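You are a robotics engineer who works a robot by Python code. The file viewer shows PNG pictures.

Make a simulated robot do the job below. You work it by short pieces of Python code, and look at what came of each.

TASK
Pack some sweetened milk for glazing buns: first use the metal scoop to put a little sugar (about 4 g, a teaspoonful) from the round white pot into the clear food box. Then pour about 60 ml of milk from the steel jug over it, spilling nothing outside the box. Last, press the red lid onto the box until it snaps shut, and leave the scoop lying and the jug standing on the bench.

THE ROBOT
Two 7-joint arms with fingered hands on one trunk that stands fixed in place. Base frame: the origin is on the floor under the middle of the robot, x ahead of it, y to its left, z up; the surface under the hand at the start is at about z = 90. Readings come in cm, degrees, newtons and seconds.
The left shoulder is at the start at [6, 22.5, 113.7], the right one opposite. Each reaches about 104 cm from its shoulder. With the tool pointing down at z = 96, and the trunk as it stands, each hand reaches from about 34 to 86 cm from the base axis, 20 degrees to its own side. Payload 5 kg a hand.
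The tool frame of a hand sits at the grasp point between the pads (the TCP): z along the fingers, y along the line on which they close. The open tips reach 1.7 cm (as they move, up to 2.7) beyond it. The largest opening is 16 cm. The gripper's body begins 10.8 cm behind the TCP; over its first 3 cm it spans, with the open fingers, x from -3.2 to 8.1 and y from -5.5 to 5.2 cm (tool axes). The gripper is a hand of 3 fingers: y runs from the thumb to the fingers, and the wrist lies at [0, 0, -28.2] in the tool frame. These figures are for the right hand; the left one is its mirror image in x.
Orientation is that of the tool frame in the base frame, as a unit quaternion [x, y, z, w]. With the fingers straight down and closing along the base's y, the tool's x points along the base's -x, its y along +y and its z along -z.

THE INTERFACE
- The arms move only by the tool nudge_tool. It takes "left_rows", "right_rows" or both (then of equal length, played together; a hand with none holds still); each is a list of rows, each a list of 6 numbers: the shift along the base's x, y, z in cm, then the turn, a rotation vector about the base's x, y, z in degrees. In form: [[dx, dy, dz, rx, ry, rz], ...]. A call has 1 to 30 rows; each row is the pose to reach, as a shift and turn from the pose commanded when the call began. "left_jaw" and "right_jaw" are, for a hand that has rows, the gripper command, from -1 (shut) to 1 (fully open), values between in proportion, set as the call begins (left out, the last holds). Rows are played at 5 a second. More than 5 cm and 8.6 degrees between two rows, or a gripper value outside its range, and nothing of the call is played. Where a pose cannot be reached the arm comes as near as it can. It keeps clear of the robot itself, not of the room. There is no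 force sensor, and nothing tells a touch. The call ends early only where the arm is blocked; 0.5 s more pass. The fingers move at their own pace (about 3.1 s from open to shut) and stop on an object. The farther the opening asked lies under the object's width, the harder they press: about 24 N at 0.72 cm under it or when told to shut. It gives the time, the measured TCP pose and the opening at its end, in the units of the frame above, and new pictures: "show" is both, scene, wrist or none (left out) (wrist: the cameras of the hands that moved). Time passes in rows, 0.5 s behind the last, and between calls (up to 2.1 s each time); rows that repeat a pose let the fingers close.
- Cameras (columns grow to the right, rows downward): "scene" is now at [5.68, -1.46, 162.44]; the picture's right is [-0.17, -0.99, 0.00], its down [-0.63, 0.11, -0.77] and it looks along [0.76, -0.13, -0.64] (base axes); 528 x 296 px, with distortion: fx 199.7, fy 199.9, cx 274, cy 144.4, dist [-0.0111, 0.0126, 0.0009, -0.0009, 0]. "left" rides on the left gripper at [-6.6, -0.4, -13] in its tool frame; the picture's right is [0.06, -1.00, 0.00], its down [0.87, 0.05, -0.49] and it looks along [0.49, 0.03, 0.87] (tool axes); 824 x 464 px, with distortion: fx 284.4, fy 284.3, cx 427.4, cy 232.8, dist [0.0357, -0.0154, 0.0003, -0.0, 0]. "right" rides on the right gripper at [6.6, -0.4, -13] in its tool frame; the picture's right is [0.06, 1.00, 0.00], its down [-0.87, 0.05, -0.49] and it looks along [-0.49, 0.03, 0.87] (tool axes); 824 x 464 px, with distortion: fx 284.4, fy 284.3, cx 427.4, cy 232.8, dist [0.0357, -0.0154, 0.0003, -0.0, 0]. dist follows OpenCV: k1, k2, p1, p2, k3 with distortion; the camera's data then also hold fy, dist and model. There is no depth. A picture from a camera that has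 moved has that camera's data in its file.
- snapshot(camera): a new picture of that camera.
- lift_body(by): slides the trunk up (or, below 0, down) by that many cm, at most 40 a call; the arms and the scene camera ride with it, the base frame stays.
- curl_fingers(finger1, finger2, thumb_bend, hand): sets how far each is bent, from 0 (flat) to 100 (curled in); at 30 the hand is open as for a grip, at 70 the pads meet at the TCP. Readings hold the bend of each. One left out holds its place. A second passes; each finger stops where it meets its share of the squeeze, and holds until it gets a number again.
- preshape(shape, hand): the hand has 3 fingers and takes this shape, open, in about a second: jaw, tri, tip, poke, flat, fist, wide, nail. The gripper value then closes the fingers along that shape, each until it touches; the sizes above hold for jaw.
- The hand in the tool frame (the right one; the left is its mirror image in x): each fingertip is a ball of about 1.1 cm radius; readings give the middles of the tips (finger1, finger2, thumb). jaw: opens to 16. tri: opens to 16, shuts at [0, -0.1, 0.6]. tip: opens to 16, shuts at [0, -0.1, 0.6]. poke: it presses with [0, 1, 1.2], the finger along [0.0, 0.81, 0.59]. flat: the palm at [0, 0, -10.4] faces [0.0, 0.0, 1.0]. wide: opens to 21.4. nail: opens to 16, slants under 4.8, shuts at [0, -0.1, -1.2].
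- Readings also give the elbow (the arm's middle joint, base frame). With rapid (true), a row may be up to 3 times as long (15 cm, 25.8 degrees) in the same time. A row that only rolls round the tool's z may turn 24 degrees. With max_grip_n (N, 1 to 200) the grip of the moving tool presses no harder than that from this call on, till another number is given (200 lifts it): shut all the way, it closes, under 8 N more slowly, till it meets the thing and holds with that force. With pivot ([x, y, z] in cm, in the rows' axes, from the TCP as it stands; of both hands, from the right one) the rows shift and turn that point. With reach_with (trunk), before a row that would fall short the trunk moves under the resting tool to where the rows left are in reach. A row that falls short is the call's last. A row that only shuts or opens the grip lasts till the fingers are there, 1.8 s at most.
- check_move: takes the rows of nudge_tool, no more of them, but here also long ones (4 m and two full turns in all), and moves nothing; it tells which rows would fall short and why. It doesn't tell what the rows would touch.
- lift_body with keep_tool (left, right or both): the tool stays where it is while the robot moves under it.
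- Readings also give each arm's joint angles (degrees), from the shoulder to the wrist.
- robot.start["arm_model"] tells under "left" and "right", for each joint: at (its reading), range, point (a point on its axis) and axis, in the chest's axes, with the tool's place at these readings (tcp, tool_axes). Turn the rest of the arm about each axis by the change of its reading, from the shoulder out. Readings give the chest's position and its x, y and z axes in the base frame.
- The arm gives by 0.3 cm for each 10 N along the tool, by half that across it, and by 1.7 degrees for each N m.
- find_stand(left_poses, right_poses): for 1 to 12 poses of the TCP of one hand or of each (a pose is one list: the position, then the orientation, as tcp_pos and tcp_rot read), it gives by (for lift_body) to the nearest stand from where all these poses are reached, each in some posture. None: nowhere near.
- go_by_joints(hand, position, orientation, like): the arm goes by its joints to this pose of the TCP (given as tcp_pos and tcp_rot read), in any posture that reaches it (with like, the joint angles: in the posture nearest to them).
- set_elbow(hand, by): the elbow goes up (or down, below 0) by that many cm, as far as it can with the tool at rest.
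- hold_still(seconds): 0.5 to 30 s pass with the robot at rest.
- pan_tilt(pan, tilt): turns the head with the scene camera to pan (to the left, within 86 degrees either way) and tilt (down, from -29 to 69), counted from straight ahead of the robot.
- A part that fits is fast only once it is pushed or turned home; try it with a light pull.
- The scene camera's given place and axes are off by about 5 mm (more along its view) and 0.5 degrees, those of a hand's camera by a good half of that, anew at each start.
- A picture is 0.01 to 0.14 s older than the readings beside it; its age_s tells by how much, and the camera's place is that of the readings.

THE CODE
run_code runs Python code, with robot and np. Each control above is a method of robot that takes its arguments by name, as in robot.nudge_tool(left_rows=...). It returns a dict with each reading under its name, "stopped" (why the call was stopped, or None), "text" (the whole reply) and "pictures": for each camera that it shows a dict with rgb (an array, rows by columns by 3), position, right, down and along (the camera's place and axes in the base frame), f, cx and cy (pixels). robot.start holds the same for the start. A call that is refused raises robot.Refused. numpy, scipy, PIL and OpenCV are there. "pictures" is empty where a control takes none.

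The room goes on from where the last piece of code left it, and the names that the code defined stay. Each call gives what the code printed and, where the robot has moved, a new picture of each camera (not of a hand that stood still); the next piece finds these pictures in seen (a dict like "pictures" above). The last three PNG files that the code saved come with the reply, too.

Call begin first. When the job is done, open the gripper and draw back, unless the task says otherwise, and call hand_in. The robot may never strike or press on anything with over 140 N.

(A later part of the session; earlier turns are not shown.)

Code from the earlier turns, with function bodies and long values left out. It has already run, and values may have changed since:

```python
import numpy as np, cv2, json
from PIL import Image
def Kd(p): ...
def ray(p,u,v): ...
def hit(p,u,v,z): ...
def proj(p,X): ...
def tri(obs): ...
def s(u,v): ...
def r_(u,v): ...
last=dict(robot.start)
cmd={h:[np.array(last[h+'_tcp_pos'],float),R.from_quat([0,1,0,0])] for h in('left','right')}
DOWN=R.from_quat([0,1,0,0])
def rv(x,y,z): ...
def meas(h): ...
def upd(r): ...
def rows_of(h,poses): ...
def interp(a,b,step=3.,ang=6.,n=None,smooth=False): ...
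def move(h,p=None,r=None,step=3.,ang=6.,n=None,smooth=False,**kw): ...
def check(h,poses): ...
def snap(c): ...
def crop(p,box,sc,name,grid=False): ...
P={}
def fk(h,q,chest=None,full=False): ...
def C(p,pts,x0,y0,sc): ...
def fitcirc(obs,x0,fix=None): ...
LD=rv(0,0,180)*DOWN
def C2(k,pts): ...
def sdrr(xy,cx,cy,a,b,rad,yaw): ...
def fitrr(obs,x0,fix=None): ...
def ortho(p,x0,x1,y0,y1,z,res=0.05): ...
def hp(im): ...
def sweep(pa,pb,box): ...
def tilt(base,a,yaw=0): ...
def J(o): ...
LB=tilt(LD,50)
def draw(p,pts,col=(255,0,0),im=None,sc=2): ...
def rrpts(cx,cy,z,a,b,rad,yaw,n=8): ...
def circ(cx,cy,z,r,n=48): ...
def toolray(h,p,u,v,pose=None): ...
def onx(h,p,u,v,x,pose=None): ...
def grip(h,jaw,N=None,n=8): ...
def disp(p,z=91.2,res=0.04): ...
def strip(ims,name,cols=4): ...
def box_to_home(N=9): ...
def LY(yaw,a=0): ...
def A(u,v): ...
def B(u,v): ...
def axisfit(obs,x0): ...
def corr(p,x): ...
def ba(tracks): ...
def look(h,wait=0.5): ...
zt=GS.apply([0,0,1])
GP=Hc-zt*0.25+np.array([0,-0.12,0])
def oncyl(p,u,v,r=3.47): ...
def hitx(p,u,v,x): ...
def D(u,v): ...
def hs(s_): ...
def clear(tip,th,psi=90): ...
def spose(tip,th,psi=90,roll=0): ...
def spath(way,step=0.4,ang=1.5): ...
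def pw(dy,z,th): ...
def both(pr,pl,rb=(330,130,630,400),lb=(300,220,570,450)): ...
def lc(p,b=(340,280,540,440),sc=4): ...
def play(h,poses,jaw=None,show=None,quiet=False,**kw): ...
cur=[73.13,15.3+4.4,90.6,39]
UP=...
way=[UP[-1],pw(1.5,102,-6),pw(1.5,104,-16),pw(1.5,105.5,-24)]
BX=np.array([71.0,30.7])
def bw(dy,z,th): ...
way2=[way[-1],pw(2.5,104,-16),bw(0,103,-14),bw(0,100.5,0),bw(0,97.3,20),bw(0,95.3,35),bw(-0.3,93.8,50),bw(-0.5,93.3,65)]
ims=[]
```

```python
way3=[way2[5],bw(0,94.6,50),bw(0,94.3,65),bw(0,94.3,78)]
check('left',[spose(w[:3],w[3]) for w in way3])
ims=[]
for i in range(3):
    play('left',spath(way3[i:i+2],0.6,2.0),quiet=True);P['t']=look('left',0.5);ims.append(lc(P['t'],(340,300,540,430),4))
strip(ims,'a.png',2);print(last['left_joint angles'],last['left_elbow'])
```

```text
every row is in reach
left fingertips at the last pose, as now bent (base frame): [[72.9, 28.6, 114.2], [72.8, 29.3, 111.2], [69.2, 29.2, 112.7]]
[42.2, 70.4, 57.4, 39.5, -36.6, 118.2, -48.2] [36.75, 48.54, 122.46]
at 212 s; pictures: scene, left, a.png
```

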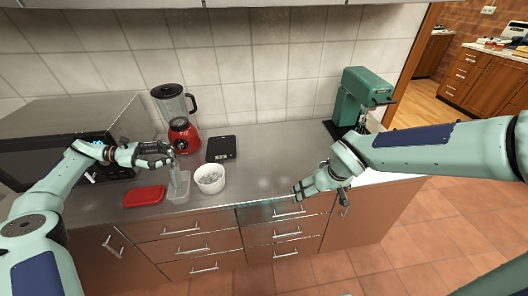

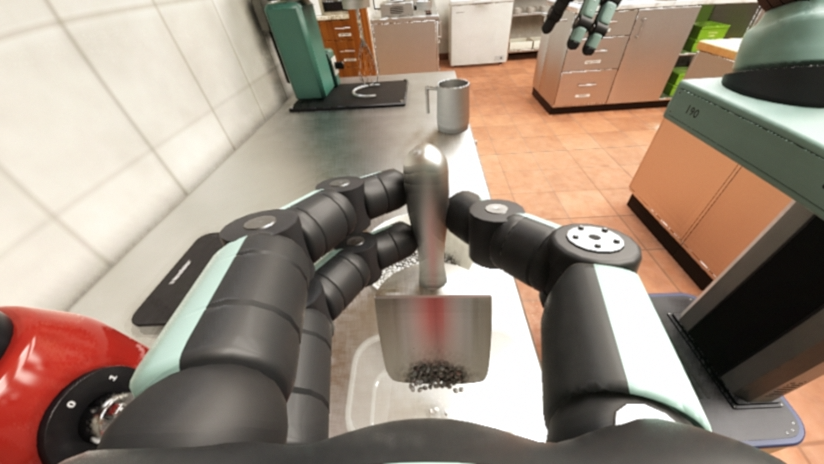

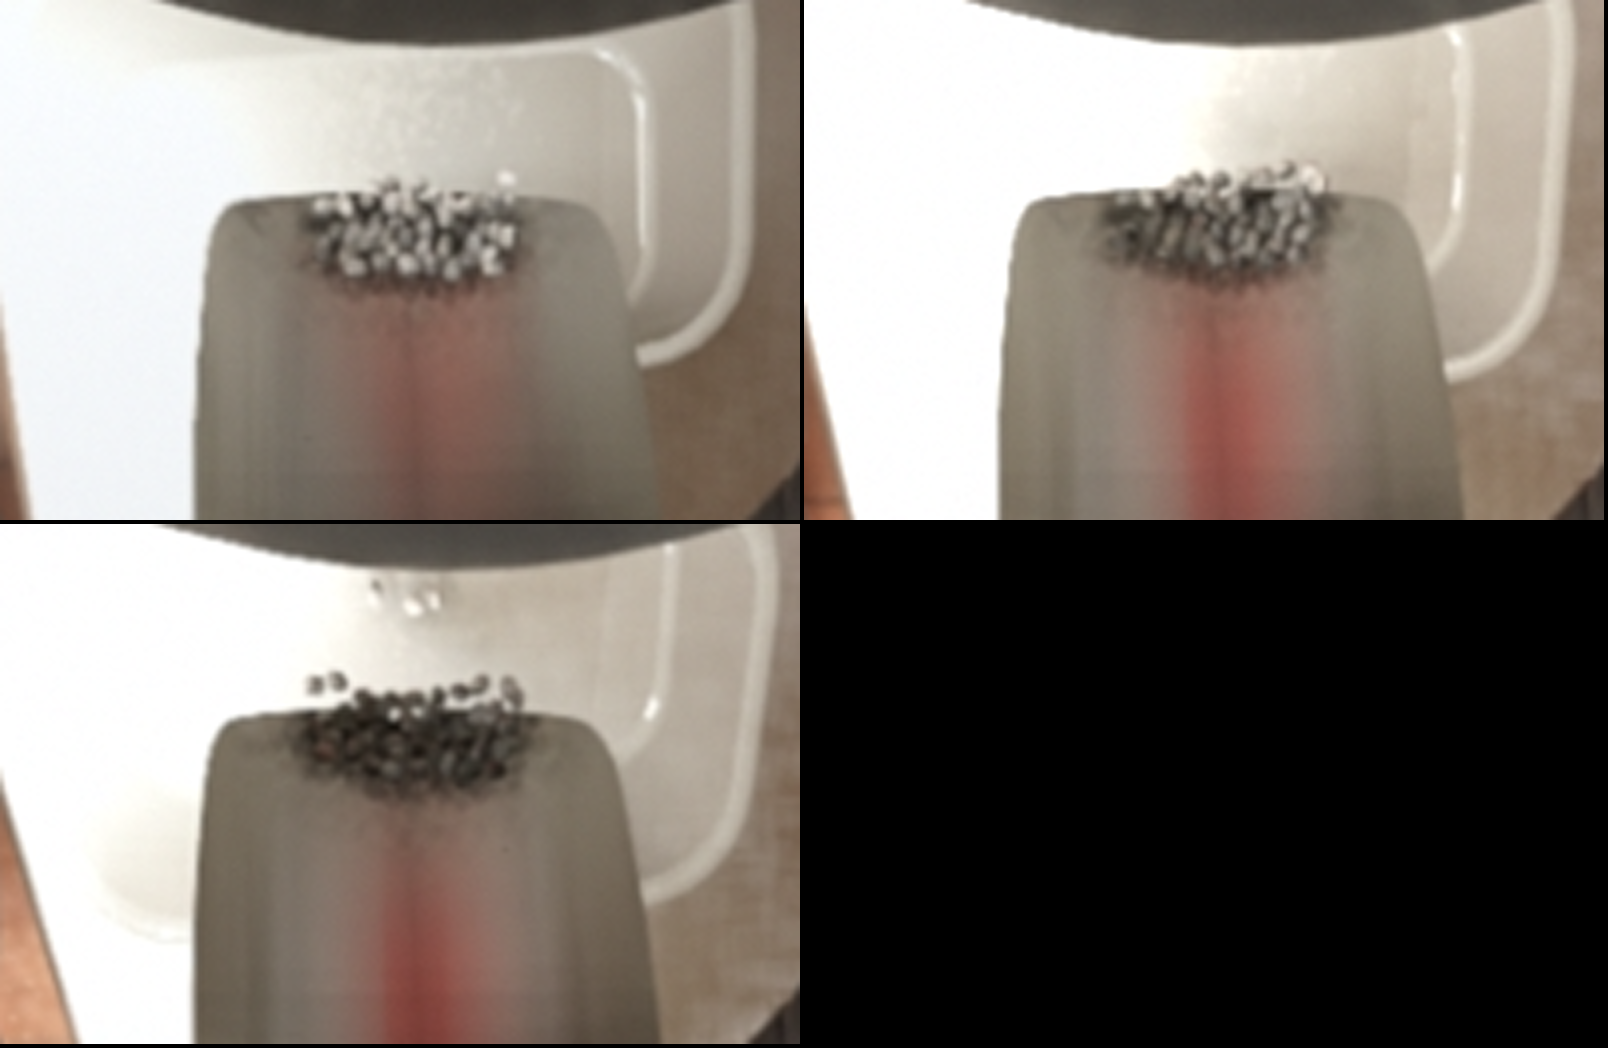

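```python
def spath5(way,step=0.5,ang=2.):
    out=[]
    for a,b in zip(way[:-1],way[1:]):
        a=np.array(a,float);b=np.array(b,float)
        n=max(1,int(np.ceil(max(np.linalg.norm(b[:3]-a[:3])/step,np.linalg.norm(b[3:]-a[3:])/ang))))
        for t in np.arange(1,n+1)/n:
            w=a+(b-a)*t;out.append(spose(w[:3],w[3],w[4]))
    return out
w4=[bw(0,94.3,78)+[90],bw(0,95.3,70)+[100],[72,30.8,95.3,70,175],[72,30.8,95.3,95,175],[72,30.8,95.3,110,175],[72,30.8,95.5,125,175]]
check('left',spath5(w4,2,8))
```

```text
every row is in reach
left fingertips at the last pose, as now bent (base frame): [[59.0, 33.9, 110.5], [60.7, 33.6, 108.0], [59.4, 30.1, 109.1]]
at 212 s; pictures: scene
```

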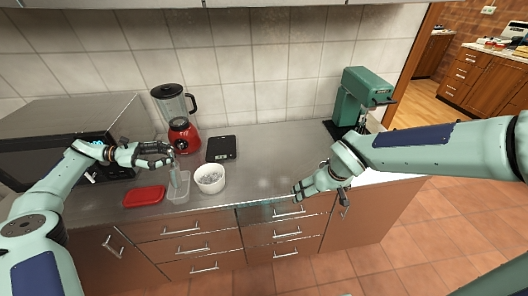

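```python
ims=[]
play('left',spath5(w4[0:3],0.5,3));P['t']=look('left',0.3);ims.append(lc(P['t'],(340,300,540,430),4));print(last['left_elbow'])
for i in (2,3):
    play('left',spath5(w4[i:i+2],0.5,2));P['t']=look('left',0.5);ims.append(lc(P['t'],(340,300,540,430),4));print(last['left_elbow'])
strip(ims,'a.png',2)
```

```text
left t 218.6 pos [ 75.57  30.68 113.44] err [-0.03 -0.01 -0.03] roterr [0.07 0.03 0.04] open 1.66 J [57.8, 42.9, 61.9, 119.9, 31.0, -43.4, 28.5]
Traceback (most recent call last):
  File "code37", line 3, in <module>
    play('left',spath5(w4[0:3],0.5,3));P['t']=look('left',0.3);ims.append(lc(P['t'],(340,300,540,430),4));print(last['left_elbow'])
                                              ~~~~^^^^^^^^^^^^
  File "code21", line 5, in look
    if wait: upd(robot.hold_still(seconds=wait))
                 ~~~~~~~~~~~~~~~~^^^^^^^^^^^^^^
Refused: 0.3 is not a number from 0.5 to 30
at 219 s; pictures: scene, left
```

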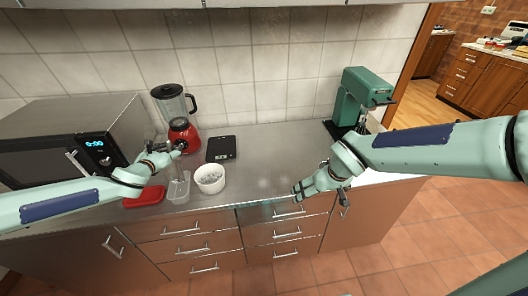

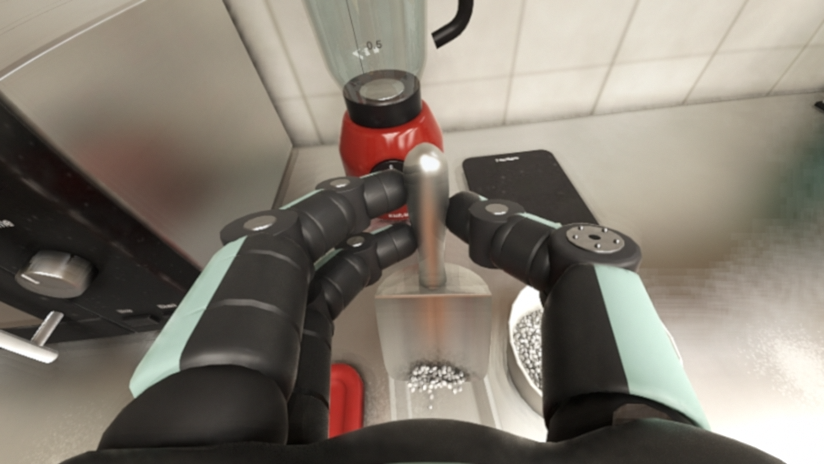

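```python
ims=[]
for i in (2,3,4):
    play('left',spath5(w4[i:i+2],0.5,2));P['t']=look('left',0.5);ims.append(lc(P['t'],(340,300,540,430),4));print(last['left_elbow'])
strip(ims,'a.png',2)
```

```text
left t 221.8 pos [ 67.62  31.27 113.34] err [ 0.   -0.11  0.05] roterr [-0.08  0.11  0.37] open 1.66 J [75.3, 65.5, 67.2, 135.3, -6.2, -67.3, 40.2]
[19.19, 60.66, 121.88]
left t 224.4 pos [ 63.09  31.62 111.48] err [-0.04 -0.16 -0.05] roterr [-0.18  0.11  0.2 ] open 1.66 J [81.4, 79.1, 59.9, 134.2, -36.1, -71.5, 46.7]
[15.44, 60.85, 111.71]
left t 226.9 pos [ 59.17  32.01 108.93] err [-0.08 -0.11  0.06] roterr [0.14 0.1  0.13] open 1.66 J [84.2, 89.3, 52.8, 125.9, -62.6, -78.4, 60.1]
[13.09, 59.01, 104.11]
at 227 s; pictures: scene, left, a.png
```

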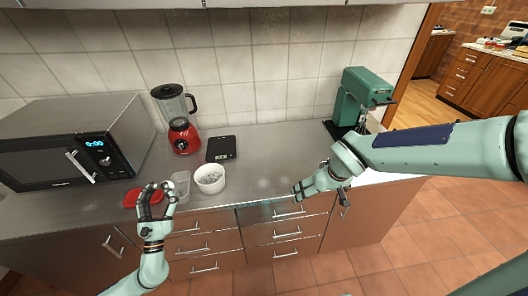

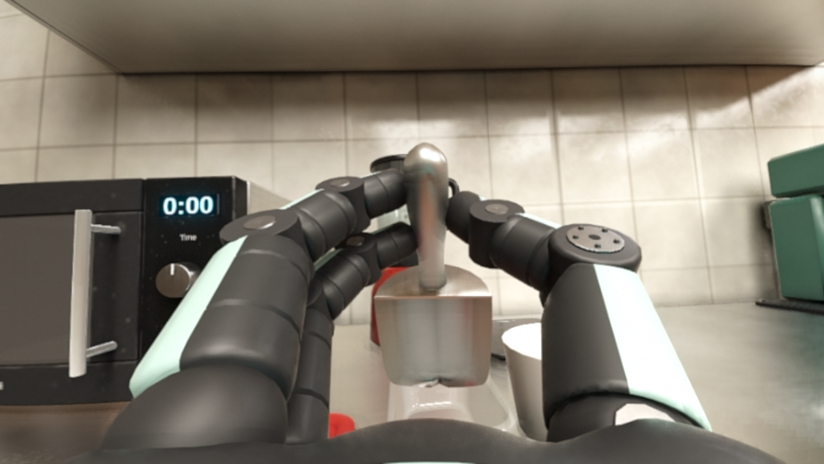

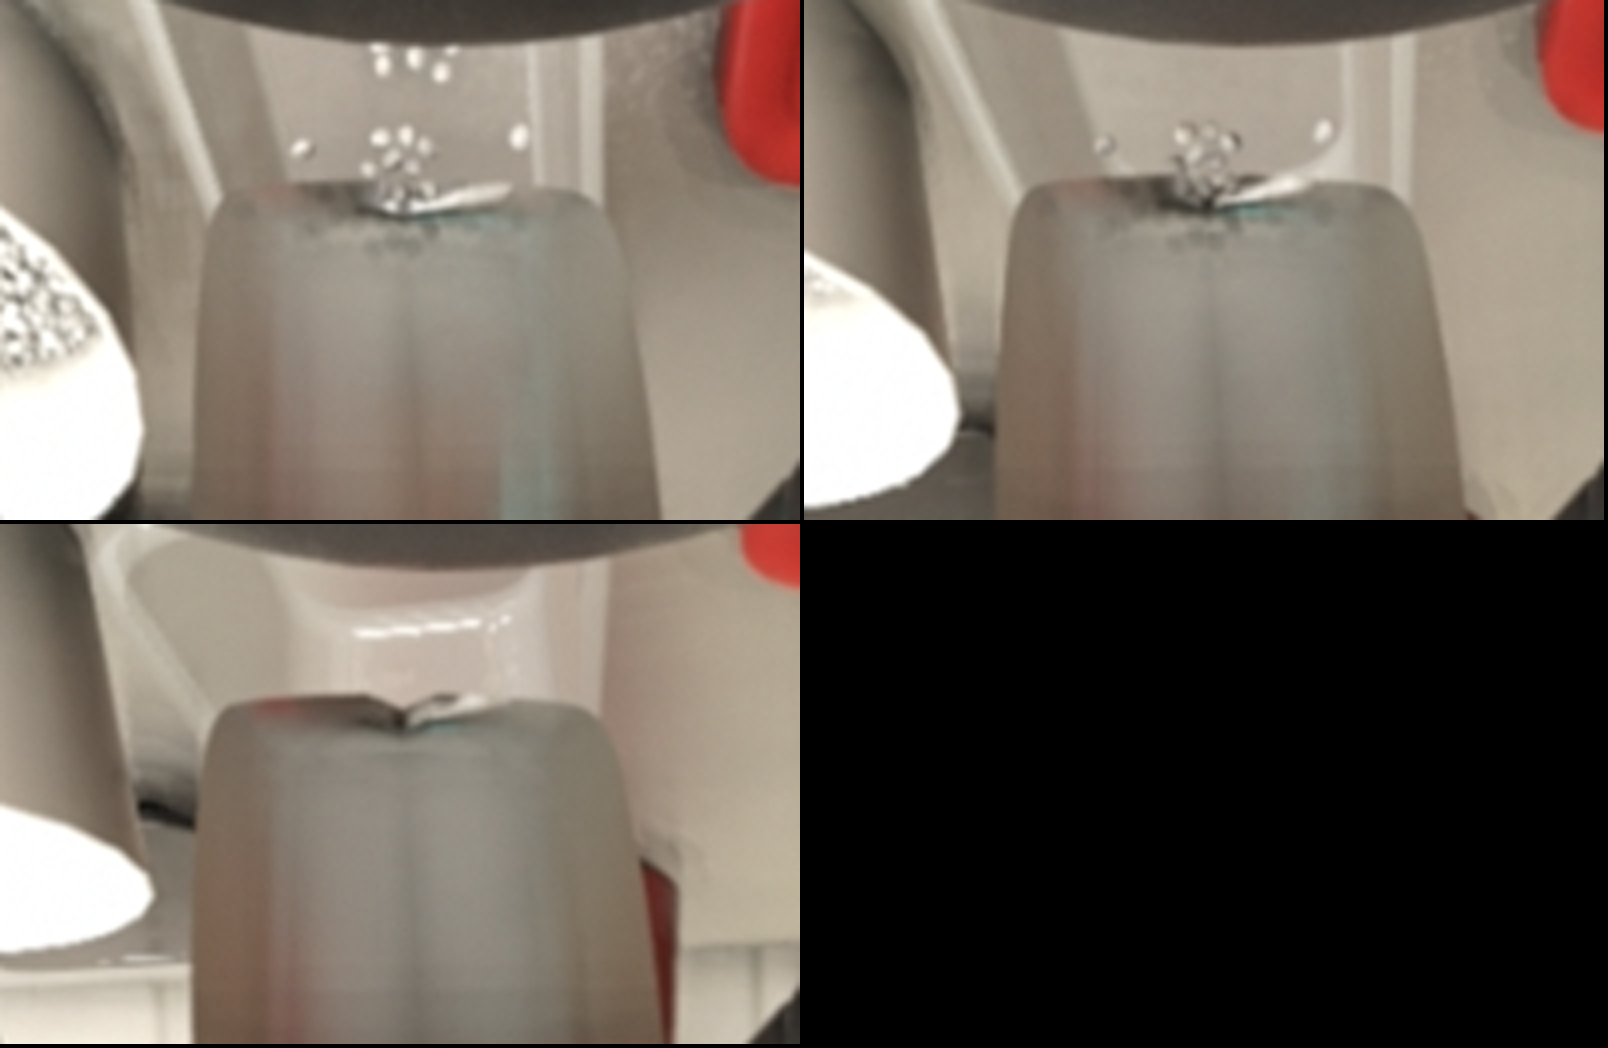

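```python
w5=[w4[-1],[72,30.8,98,110,175],[72,30.8,100,70,175],[71,30.7,100,70,100],[71,25,103,40,90],[71,15,104,5,90]]
check('left',spath5(w5,4,10))
play('left',spath5(w5[:3],1.5,4));P['t']=look('left',0)
play('left',spath5(w5[2:],1.5,4));print(last['left_elbow'])
crop(P['t'],(300,280,580,440),5,'a.png')
```

```text
every row is in reach
left fingertips at the last pose, as now bent (base frame): [[73.0, -4.6, 108.0], [72.8, -1.6, 107.9], [69.2, -3.1, 108.1]]
left t 230.9 pos [ 75.5   30.5  118.21] err [-0.1  -0.19  0.04] roterr [-0.05  0.13 -0.18] open 1.66 J [57.4, 36.4, 63.5, 118.6, 36.5, -38.2, 26.2]
left t 239.4 pos [ 71.08  -2.99 108.46] err [-0.12 -0.    0.04] roterr [ 0.03 -0.23  0.25] open 1.66 J [-14.0, 60.9, 22.7, 52.6, -63.4, 94.6, 8.5]
[41.21, 18.16, 138.8]
at 239 s; pictures: scene, left, a.png
```

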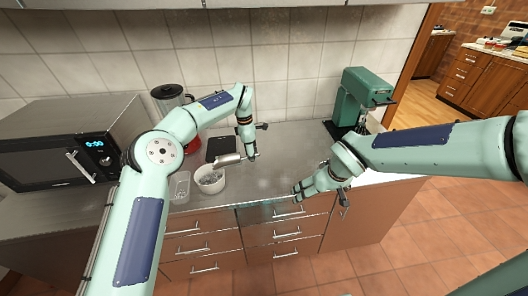

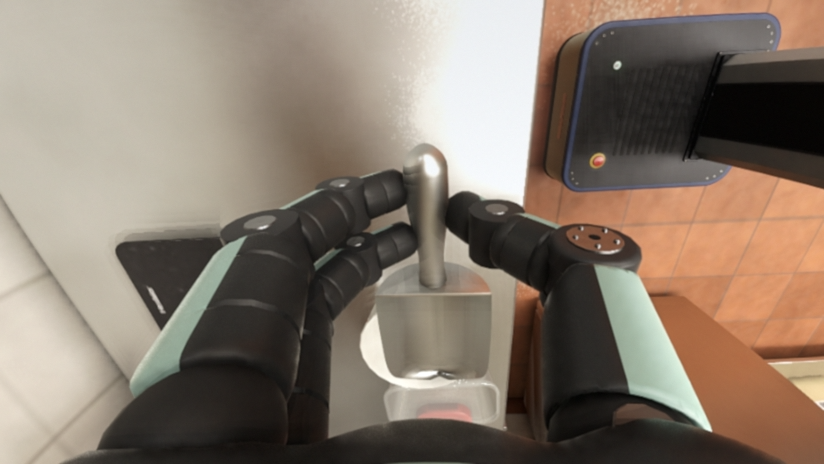

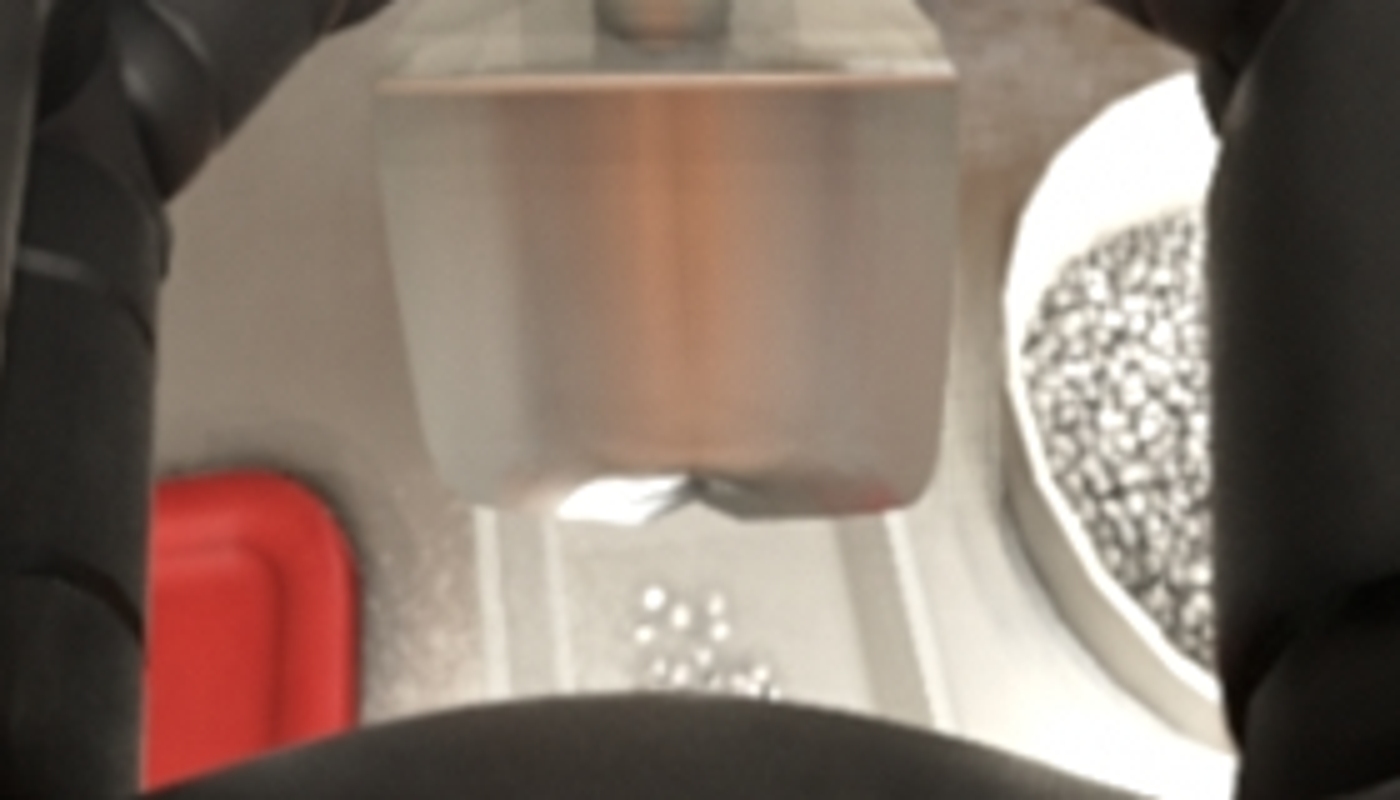

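```python
move('right',[45,-42,116],tilt(DOWN,10),quiet=True)
GS2=rv(0,0,-14.5)*rv(-10,0,0)*rv(0,-3,0)*LD
GP2=GP+[0.7,0,0]
move('left',[66,-8,106],LY(40),step=2,quiet=True)
move('left',GP2+[0,0,10],GS2,step=2,quiet=True)
move('left',GP2+[0,0,1.5],step=1.5,quiet=True)
move('left',GP2+[0,0,0.05],step=0.4)
P['s11']=look('left')
grip('left',J(5.5),n=5)
P['s12']=look('left')
move('left',GP2-zt*10,step=2,quiet=True)
move('left',[66,14,110],LD,jaw=1)
P['l12']=look('left',1.0)
move('left',[72,30.7,104],LD)
P['l13']=look('left')
strip([cv2.resize(P[k]['rgb'][80:430,280:600],None,fx=1.7,fy=1.7,interpolation=cv2.INTER_CUBIC) for k in('s11','s12')],'a.png')
crop(P['l12'],(0,0,824,464),2,'b.png');crop(P['l13'],(330,30,530,270),5,'c.png')
```

```text
left t 248.3 pos [ 64.79 -10.21  92.93] err [-0.02 -0.14 -0.04] roterr [-0.39 -0.06  0.28] open 1.66 J [-3.7, 68.8, 36.8, 75.2, -71.8, 68.4, -66.8]
left t 251.2 pos [ 64.81 -10.21  92.93] err [-0.   -0.14 -0.04] roterr [-0.41 -0.17  0.29] open 5.55 J [-3.7, 68.8, 36.8, 75.3, -71.9, 68.3, -66.6]
[[-1.5, 3.84, 0.57], [1.52, 3.83, 0.66], [-0.04, -3.91, 0.49]] [56.0, 56.0, 56.0]
left t 255.3 pos [ 65.78  13.82 110.15] err [-0.22 -0.18  0.15] roterr [-0.46  0.11  0.  ] open 15.99 J [6.8, 44.0, 34.0, 79.4, -69.4, 89.7, -79.7]
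left t 258.2 pos [ 72.02  30.6  103.96] err [ 0.02 -0.1  -0.04] roterr [-0.46  0.11  0.  ] open 15.99 J [18.5, 50.2, 30.9, 65.6, -71.2, 89.7, -99.3]
at 259 s; pictures: scene, right, left, a.png, b.png, c.png
```

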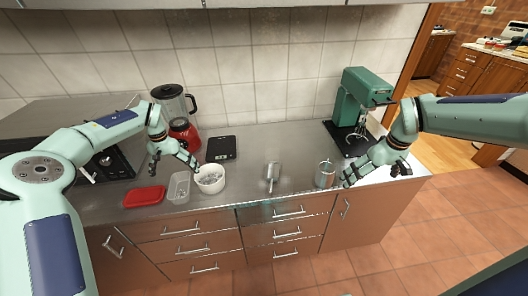

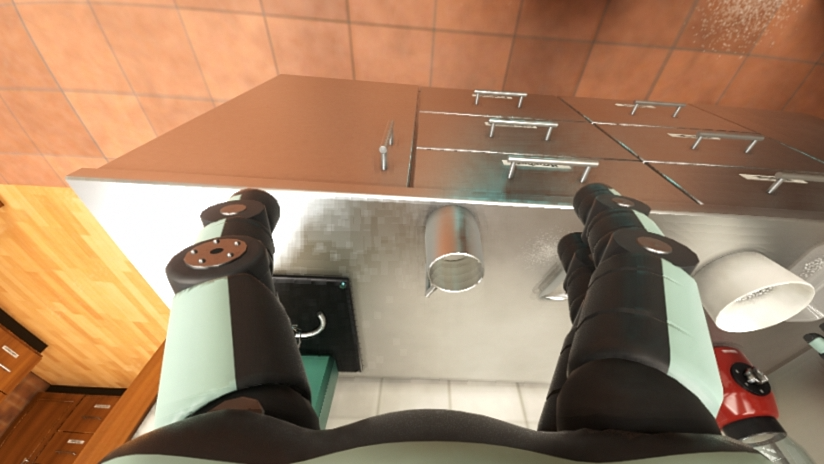

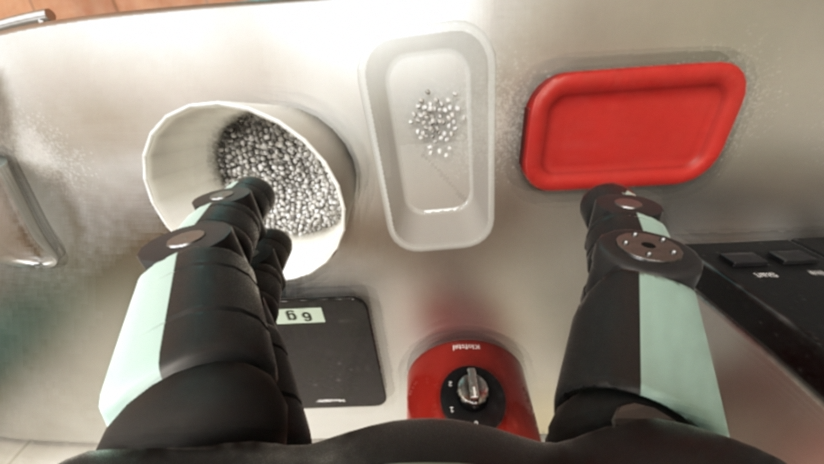

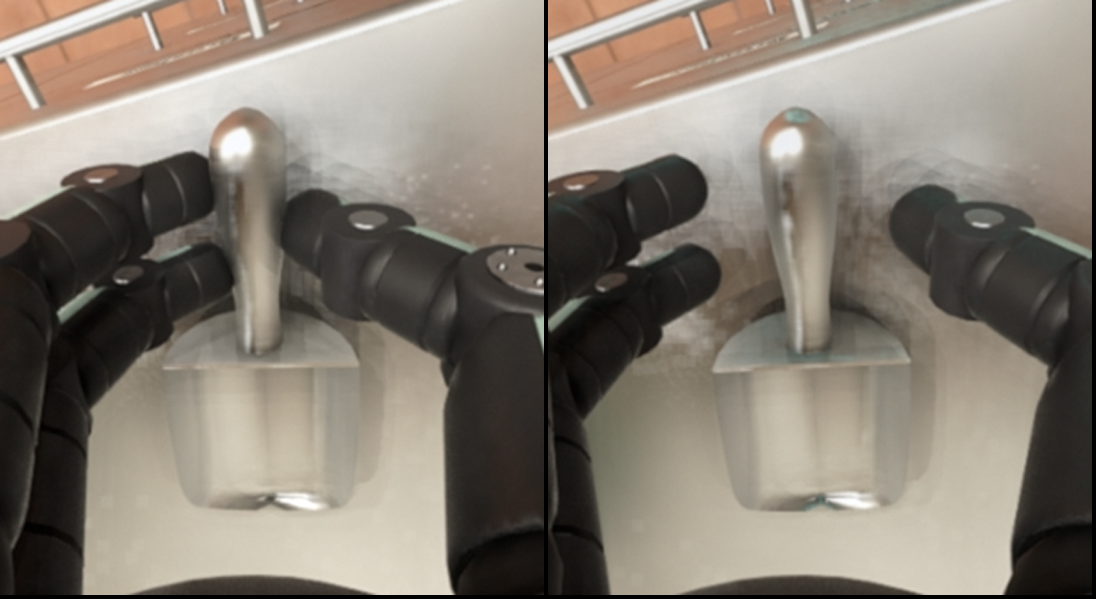

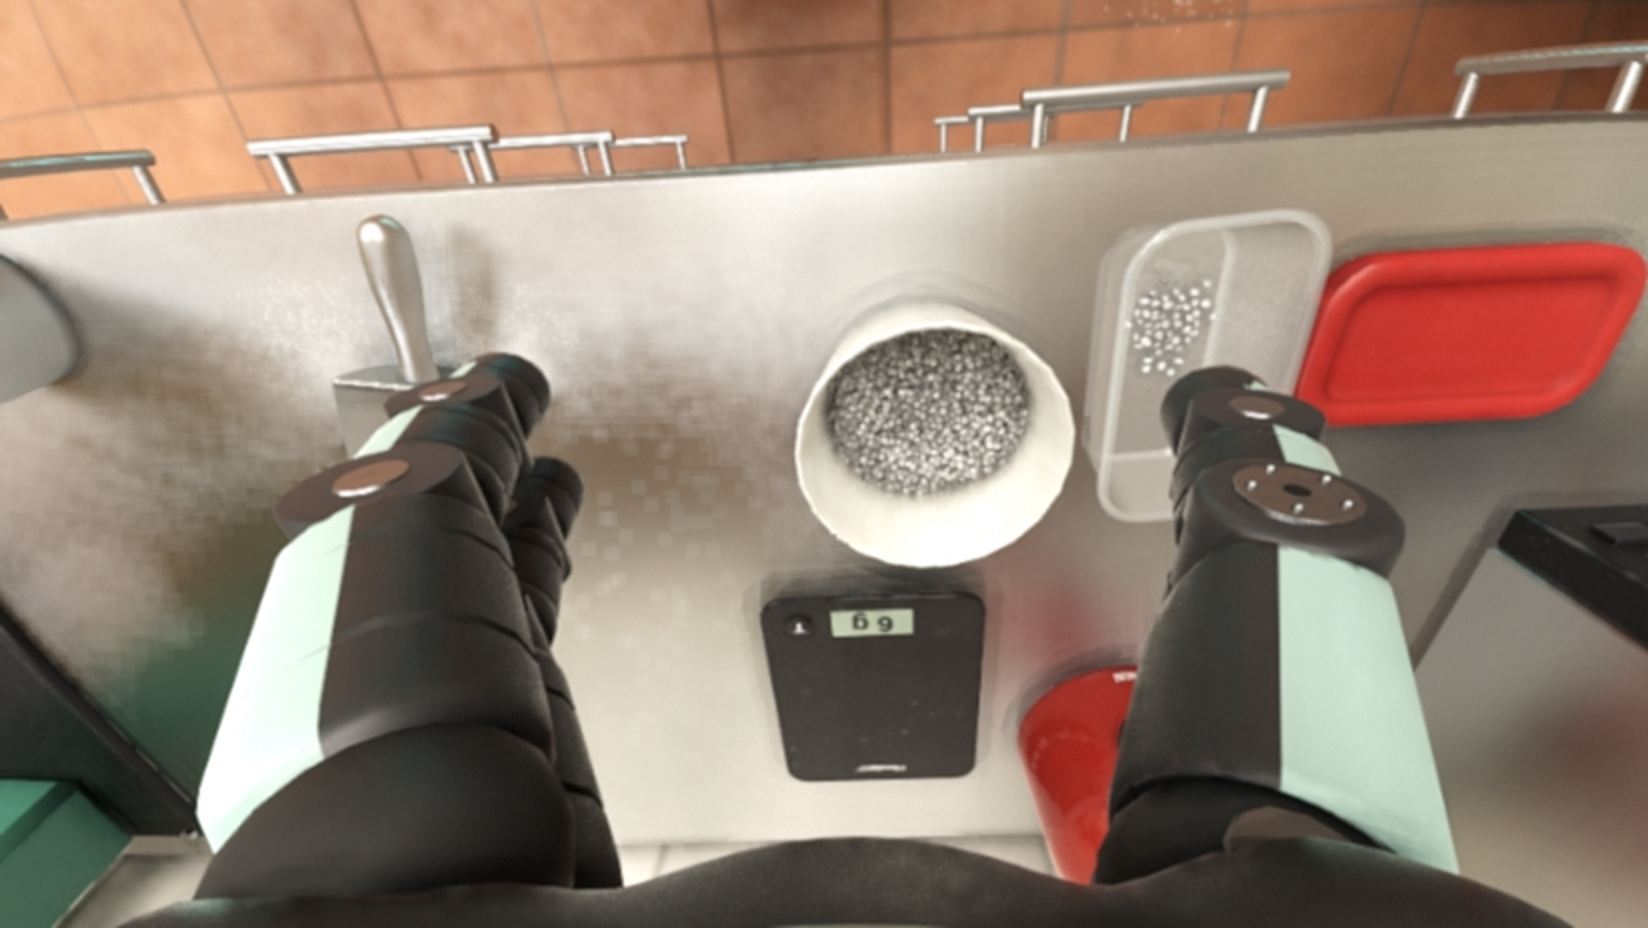

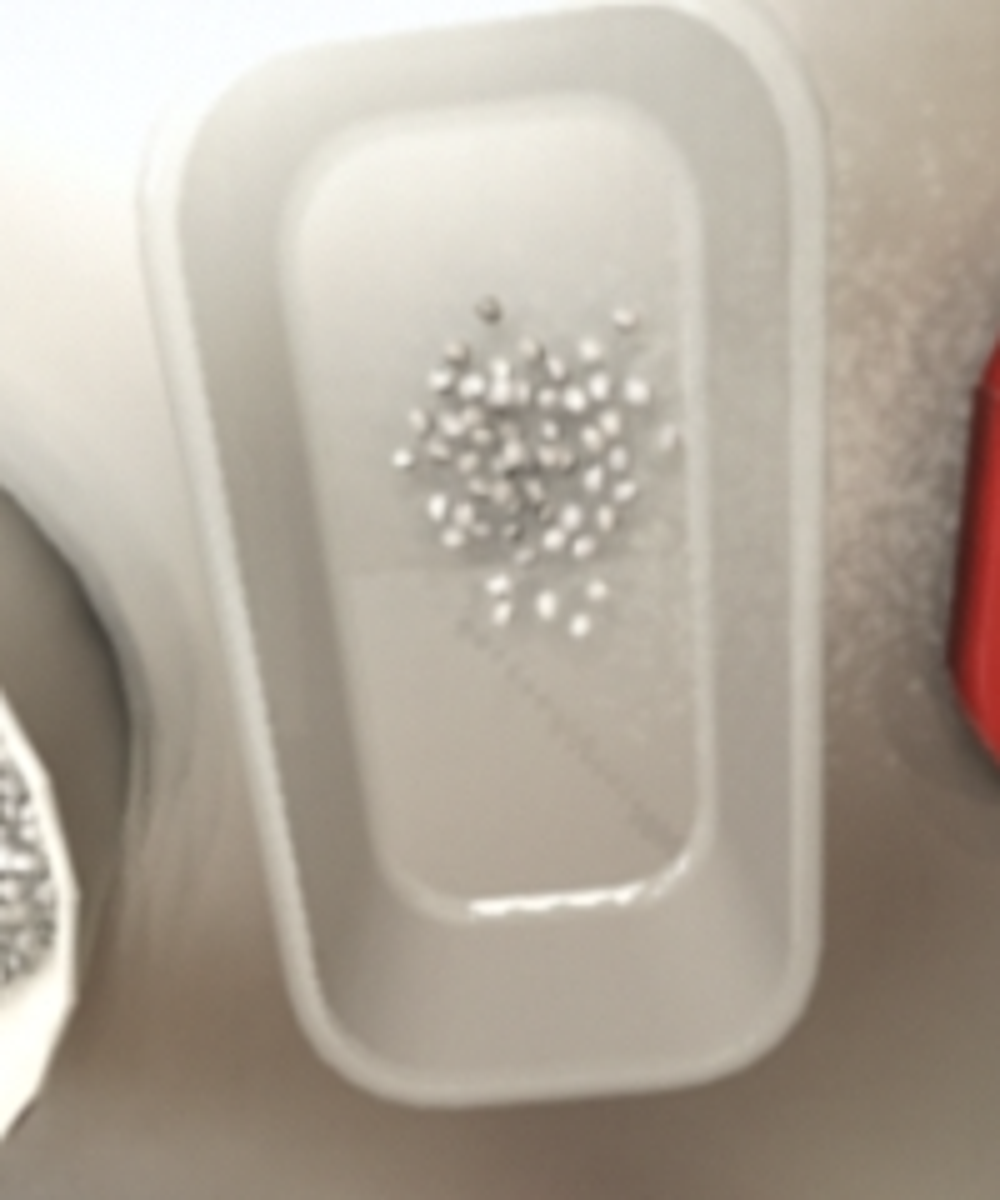

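```python
strip([disp(P['l12'],91.4,0.025),disp(P['l13'],91.4,0.025),disp(P['l3'],91.4,0.025)],'a.png')
Image.fromarray(ortho(P['l12'],85,113,0,27,91.5,0.03)).save('b.png')
```

```text
at 259 s; pictures: a.png, b.png
```

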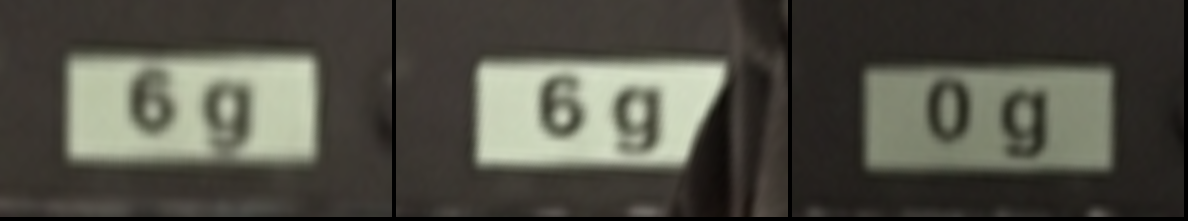

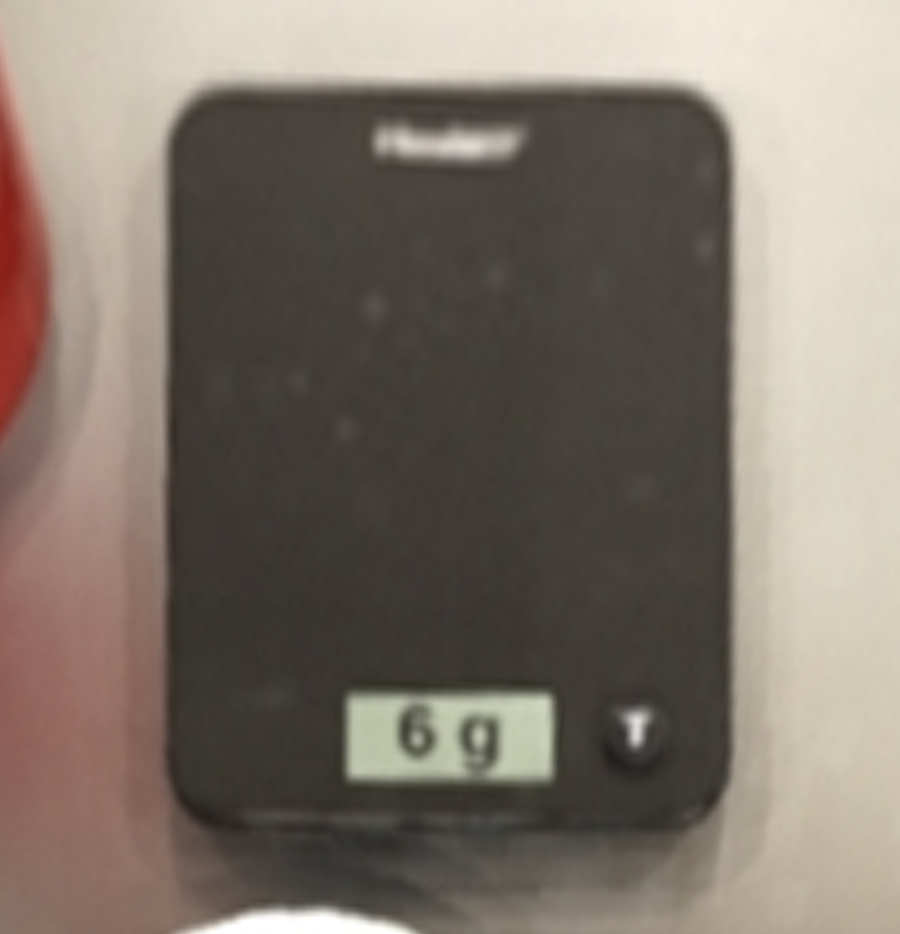

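```python
o=C2('l12',[(797,455),(930,566),(1073,440),(940,308),(835,355),(1035,350),(835,535),(1030,528)])
pc=fitcirc(o,[73,17,98.1,6.86],{2:98.12});print(pc);POT=pc[0][:2]
o=C(P['l13'],[(140,200),(215,560),(285,960),(828,200),(825,560),(820,930),(450,1108),(690,1090),(400,12),(330,1060),(790,1040)],330,30,5)+C2('l12',[(1230,214),(1125,290),(1098,490),(1150,521),(1332,260),(1310,350)])
print(fitrr(o,[71,30.7,95.9,8.15,4.5,2.8,0],{2:95.9}))
move('left',[POT[0],POT[1],106],LY(-90),step=2.5)
move('left',[POT[0],POT[1],100],step=1.5,quiet=True)
P['l14']=look('left');print(last['left_fingertips'])
```

```text
(array([73.02, 17.26, 98.12,  7.04]), np.float64(0.1508865419675053))
(array([71.12, 31.04, 95.9 ,  8.06,  4.49,  2.41,  2.55]), 0.089)
STOPPED None ['left hand out of reach, approached as far as the arm can: row 15 (row 15: joint 7 at its end (1 is at the shoulder); short by 0.9 cm and 6.0 degrees)'] [ 72.87  17.95 105.89] [14.6, 59.0, 49.3, 63.6, -91.8, 102.3, -172.0]
Traceback (most recent call last):
  File "code42", line 6, in <module>
    move('left',[POT[0],POT[1],106],LY(-90),step=2.5)
    ~~~~^^^^^^^^^^^^^^^^^^^^^^^^^^^^^^^^^^^^^^^^^^^^^
  File "code3", line 40, in move
    return play(h,interp(cmd[h],(p,r),step,ang,n,smooth),**kw)
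  File "code28", line 13, in play
    print('STOPPED',r['stopped'],bad,meas(h)[0],last[h+'_joint angles']);cmd[h]=list(meas(h));raise RuntimeError('stopped')
                                                                                              ^^^^^^^^^^^^^^^^^^^^^^^^^^^^^
RuntimeError: stopped
at 262 s; pictures: scene, left
```

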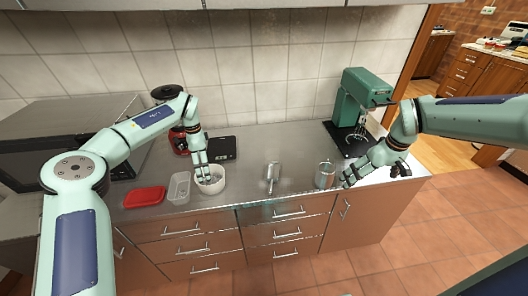

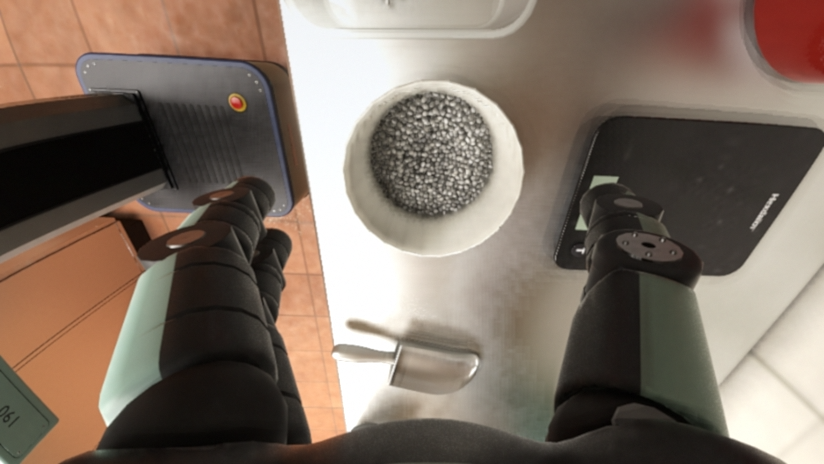

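```python
P['l14']=look('left')
o=C(P['l14'],[(344.5,170),(434,80.5),(523,168),(434,256),(370,108),(498,106),(371,231),(497,230)],0,0,1)
pc=fitcirc(o,[73,17,98.1,6.86],{2:98.12});print(pc);POT=(pc[0][:2]+np.array([73.14,17.1]))/2
move('left',[POT[0],POT[1],104],LY(-70),step=2)
move('left',[POT[0],POT[1],99],step=1.5)
P['l15']=look('left');print(last['left_fingertips'])
```

```text
(array([73.2 , 17.22, 98.12,  6.86]), np.float64(0.03180199282581261))
left t 263.8 pos [ 73.1   17.26 104.01] err [-0.07  0.1   0.01] roterr [-0.35  0.1   0.04] open 15.99 J [14.4, 60.7, 48.6, 63.3, -91.2, 100.4, -157.1]
left t 265.0 pos [73.03 17.28 99.01] err [-0.14  0.12  0.01] roterr [-0.28  0.2  -0.05] open 15.99 J [16.5, 63.8, 48.9, 65.8, -92.5, 95.9, -153.5]
[[-1.48, 9.09, 0.59], [1.57, 9.08, 0.62], [0.02, -9.21, 0.48]]
at 266 s; pictures: scene, left
```

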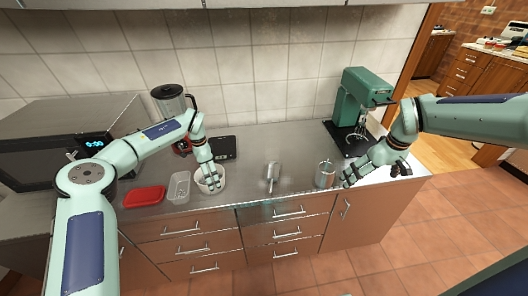

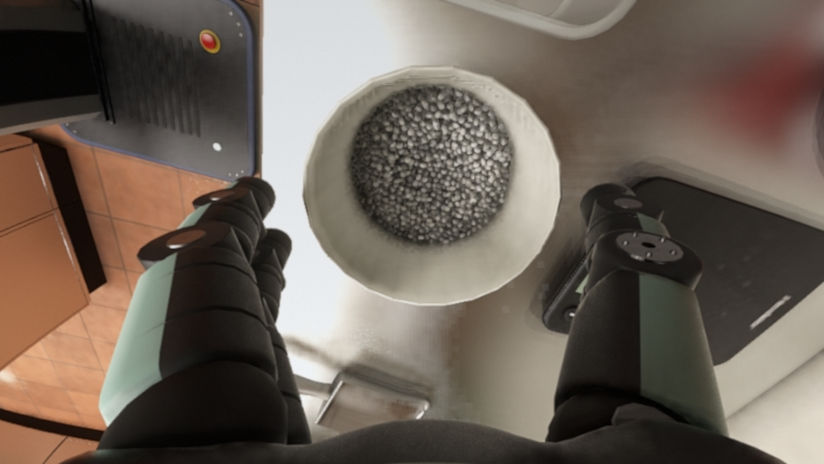

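```python
move('left',[POT[0]+0.1,POT[1]-0.05,96.9],step=0.8,quiet=True)
grip('left',-1,12,n=6)
move('left',cmd['left'][0]+[0,0,0.7],step=0.4,quiet=True)
move('left',[73.2,14.4,97.6],step=0.6,quiet=True)
move('left',[73.2,14.4,96.85],step=0.3)
grip('left',1,n=5)
move('left',[73.2,14.4,105],step=1.5,quiet=True)
P['l16']=look('left')
move('left',[68,24,110],LY(0,10),quiet=True)
P['l17']=look('left')
strip([P['l16']['rgb'],P['l17']['rgb']],'a.png',2)
```

```text
left t 269.6 pos [73.16 17.2  96.85] err [-0.11  0.09 -0.05] roterr [-0.19  0.13 -0.05] open 12.44 J [16.8, 65.4, 48.2, 65.9, -92.6, 93.8, -152.3]
[[-1.48, 7.11, 0.61], [1.55, 7.33, 0.5], [0.01, -7.54, 0.5]] [40.0, 39.0, 38.0]
left t 273.0 pos [73.07 14.49 96.91] err [-0.13  0.09  0.06] roterr [-0.35  0.1  -0.05] open 12.43 J [14.6, 66.6, 48.8, 65.3, -93.5, 94.6, -150.4]
left t 275.3 pos [73.08 14.49 96.9 ] err [-0.12  0.09  0.05] roterr [-0.35  0.1  -0.05] open 15.92 J [14.6, 66.6, 48.7, 65.3, -93.5, 94.6, -150.4]
[[-1.55, 9.12, 0.5], [1.49, 9.16, 0.62], [-0.01, -9.24, 0.49]] [30.0, 30.0, 30.0]
at 281 s; pictures: scene, left, a.png
```

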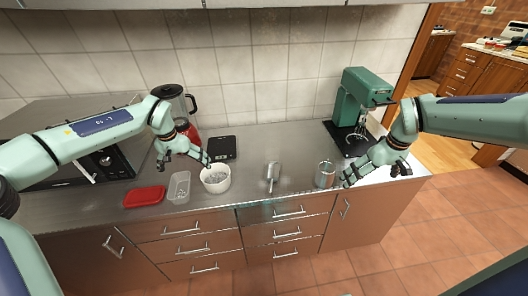

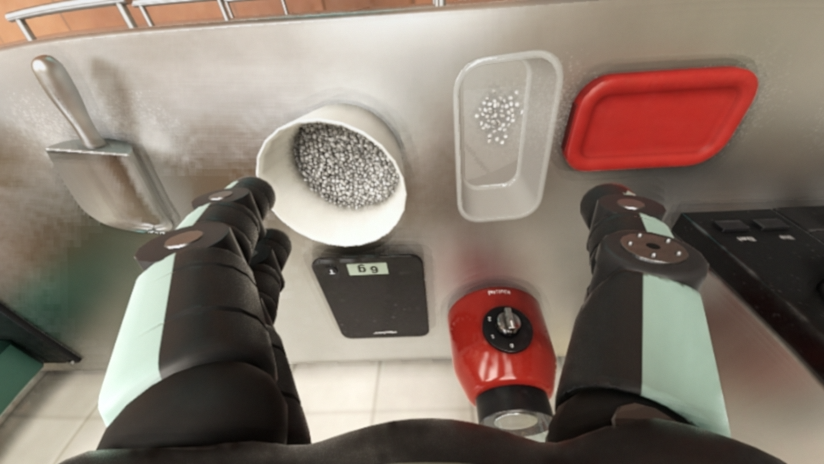

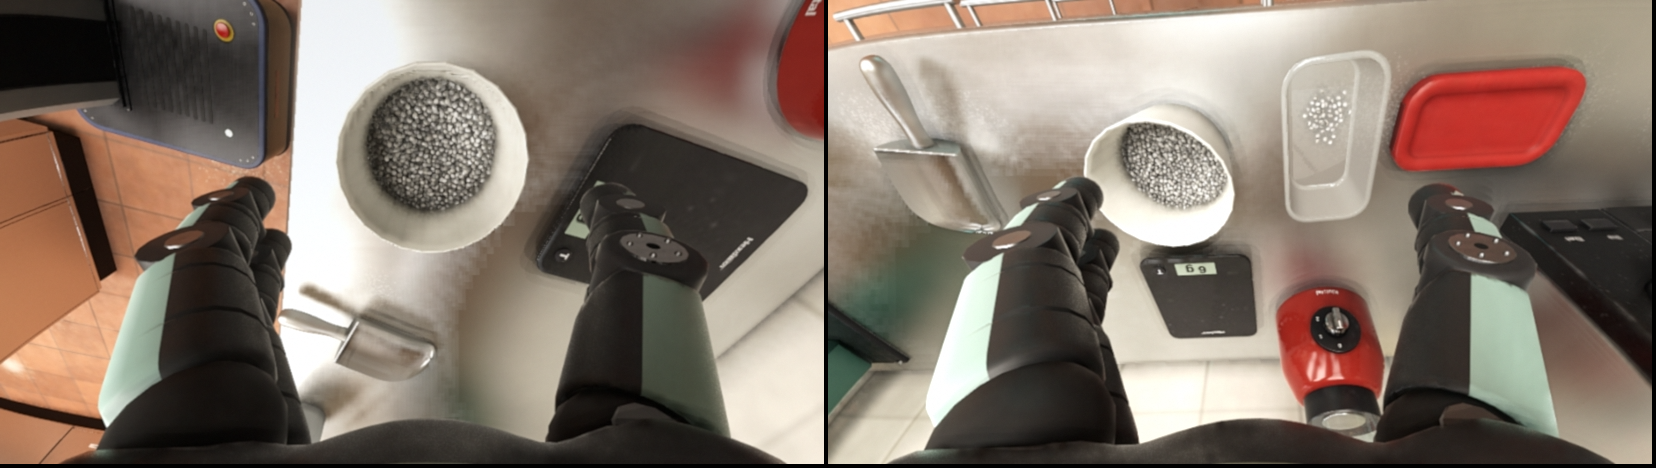

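```python
POT=np.array([73.1,14.45])
move('left',[66,30.8,104],LB,jaw=J(11.2),quiet=True)
move('right',[62,-8,113],DOWN,quiet=True)
def box_to_scale(y=30.8):
    move('left',[71.3,y,101],LB,jaw=J(11.2),step=2,quiet=True)
    move('left',[71.3,y,94.1],step=1.2)
    grip('left',-1,9,n=6)
    move('left',[71.3,y,106],step=1.5,smooth=True,quiet=True)
    move('left',[84,14,106.5],step=2,smooth=True,quiet=True)
    move('left',[97,13.3,104],step=2,smooth=True,quiet=True)
    move('left',[101.5,13.3,98],step=1.5,smooth=True,quiet=True)
    a=disp(look('right'))
    move('left',[101.5,13.3,96.0],step=0.5)
    b=disp(look('right'))
    grip('left',J(11),n=6)
    return [a,b]+[disp(look('right',1.0)) for i in range(2)]
strip(box_to_scale(),'a.png')
```

```text
left t 288.7 pos [71.09 30.98 94.19] err [-0.21  0.18  0.09] roterr [ 0.1  -0.05 -0.21] open 11.18 J [56.7, 59.6, 56.9, 119.5, -161.9, 56.3, -14.9]
left t 291.3 pos [71.08 30.98 94.19] err [-0.22  0.18  0.09] roterr [ 0.04 -0.05 -0.36] open 7.66 J [56.7, 59.6, 56.9, 119.5, -161.9, 56.2, -14.9]
[[-1.52, 4.5, 0.61], [1.46, 4.89, 0.77], [-0.02, -5.19, 0.56]] [53.0, 51.0, 50.0]
left t 303.6 pos [101.49  13.41  95.99] err [-0.01  0.11 -0.01] roterr [ 0.05 -0.41 -0.1 ] open 7.63 J [7.9, 86.8, 53.5, 34.5, -119.1, 43.8, -58.9]
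left t 306.9 pos [101.49  13.39  96.02] err [-0.01  0.09  0.02] roterr [ 0.05 -0.41 -0.1 ] open 10.92 J [7.9, 86.7, 53.5, 34.6, -119.1, 43.8, -58.9]
[[-1.46, 6.53, 0.68], [1.5, 6.44, 0.56], [0.0, -6.7, 0.57]] [43.0, 43.0, 43.0]
at 309 s; pictures: scene, right, left, a.png
```

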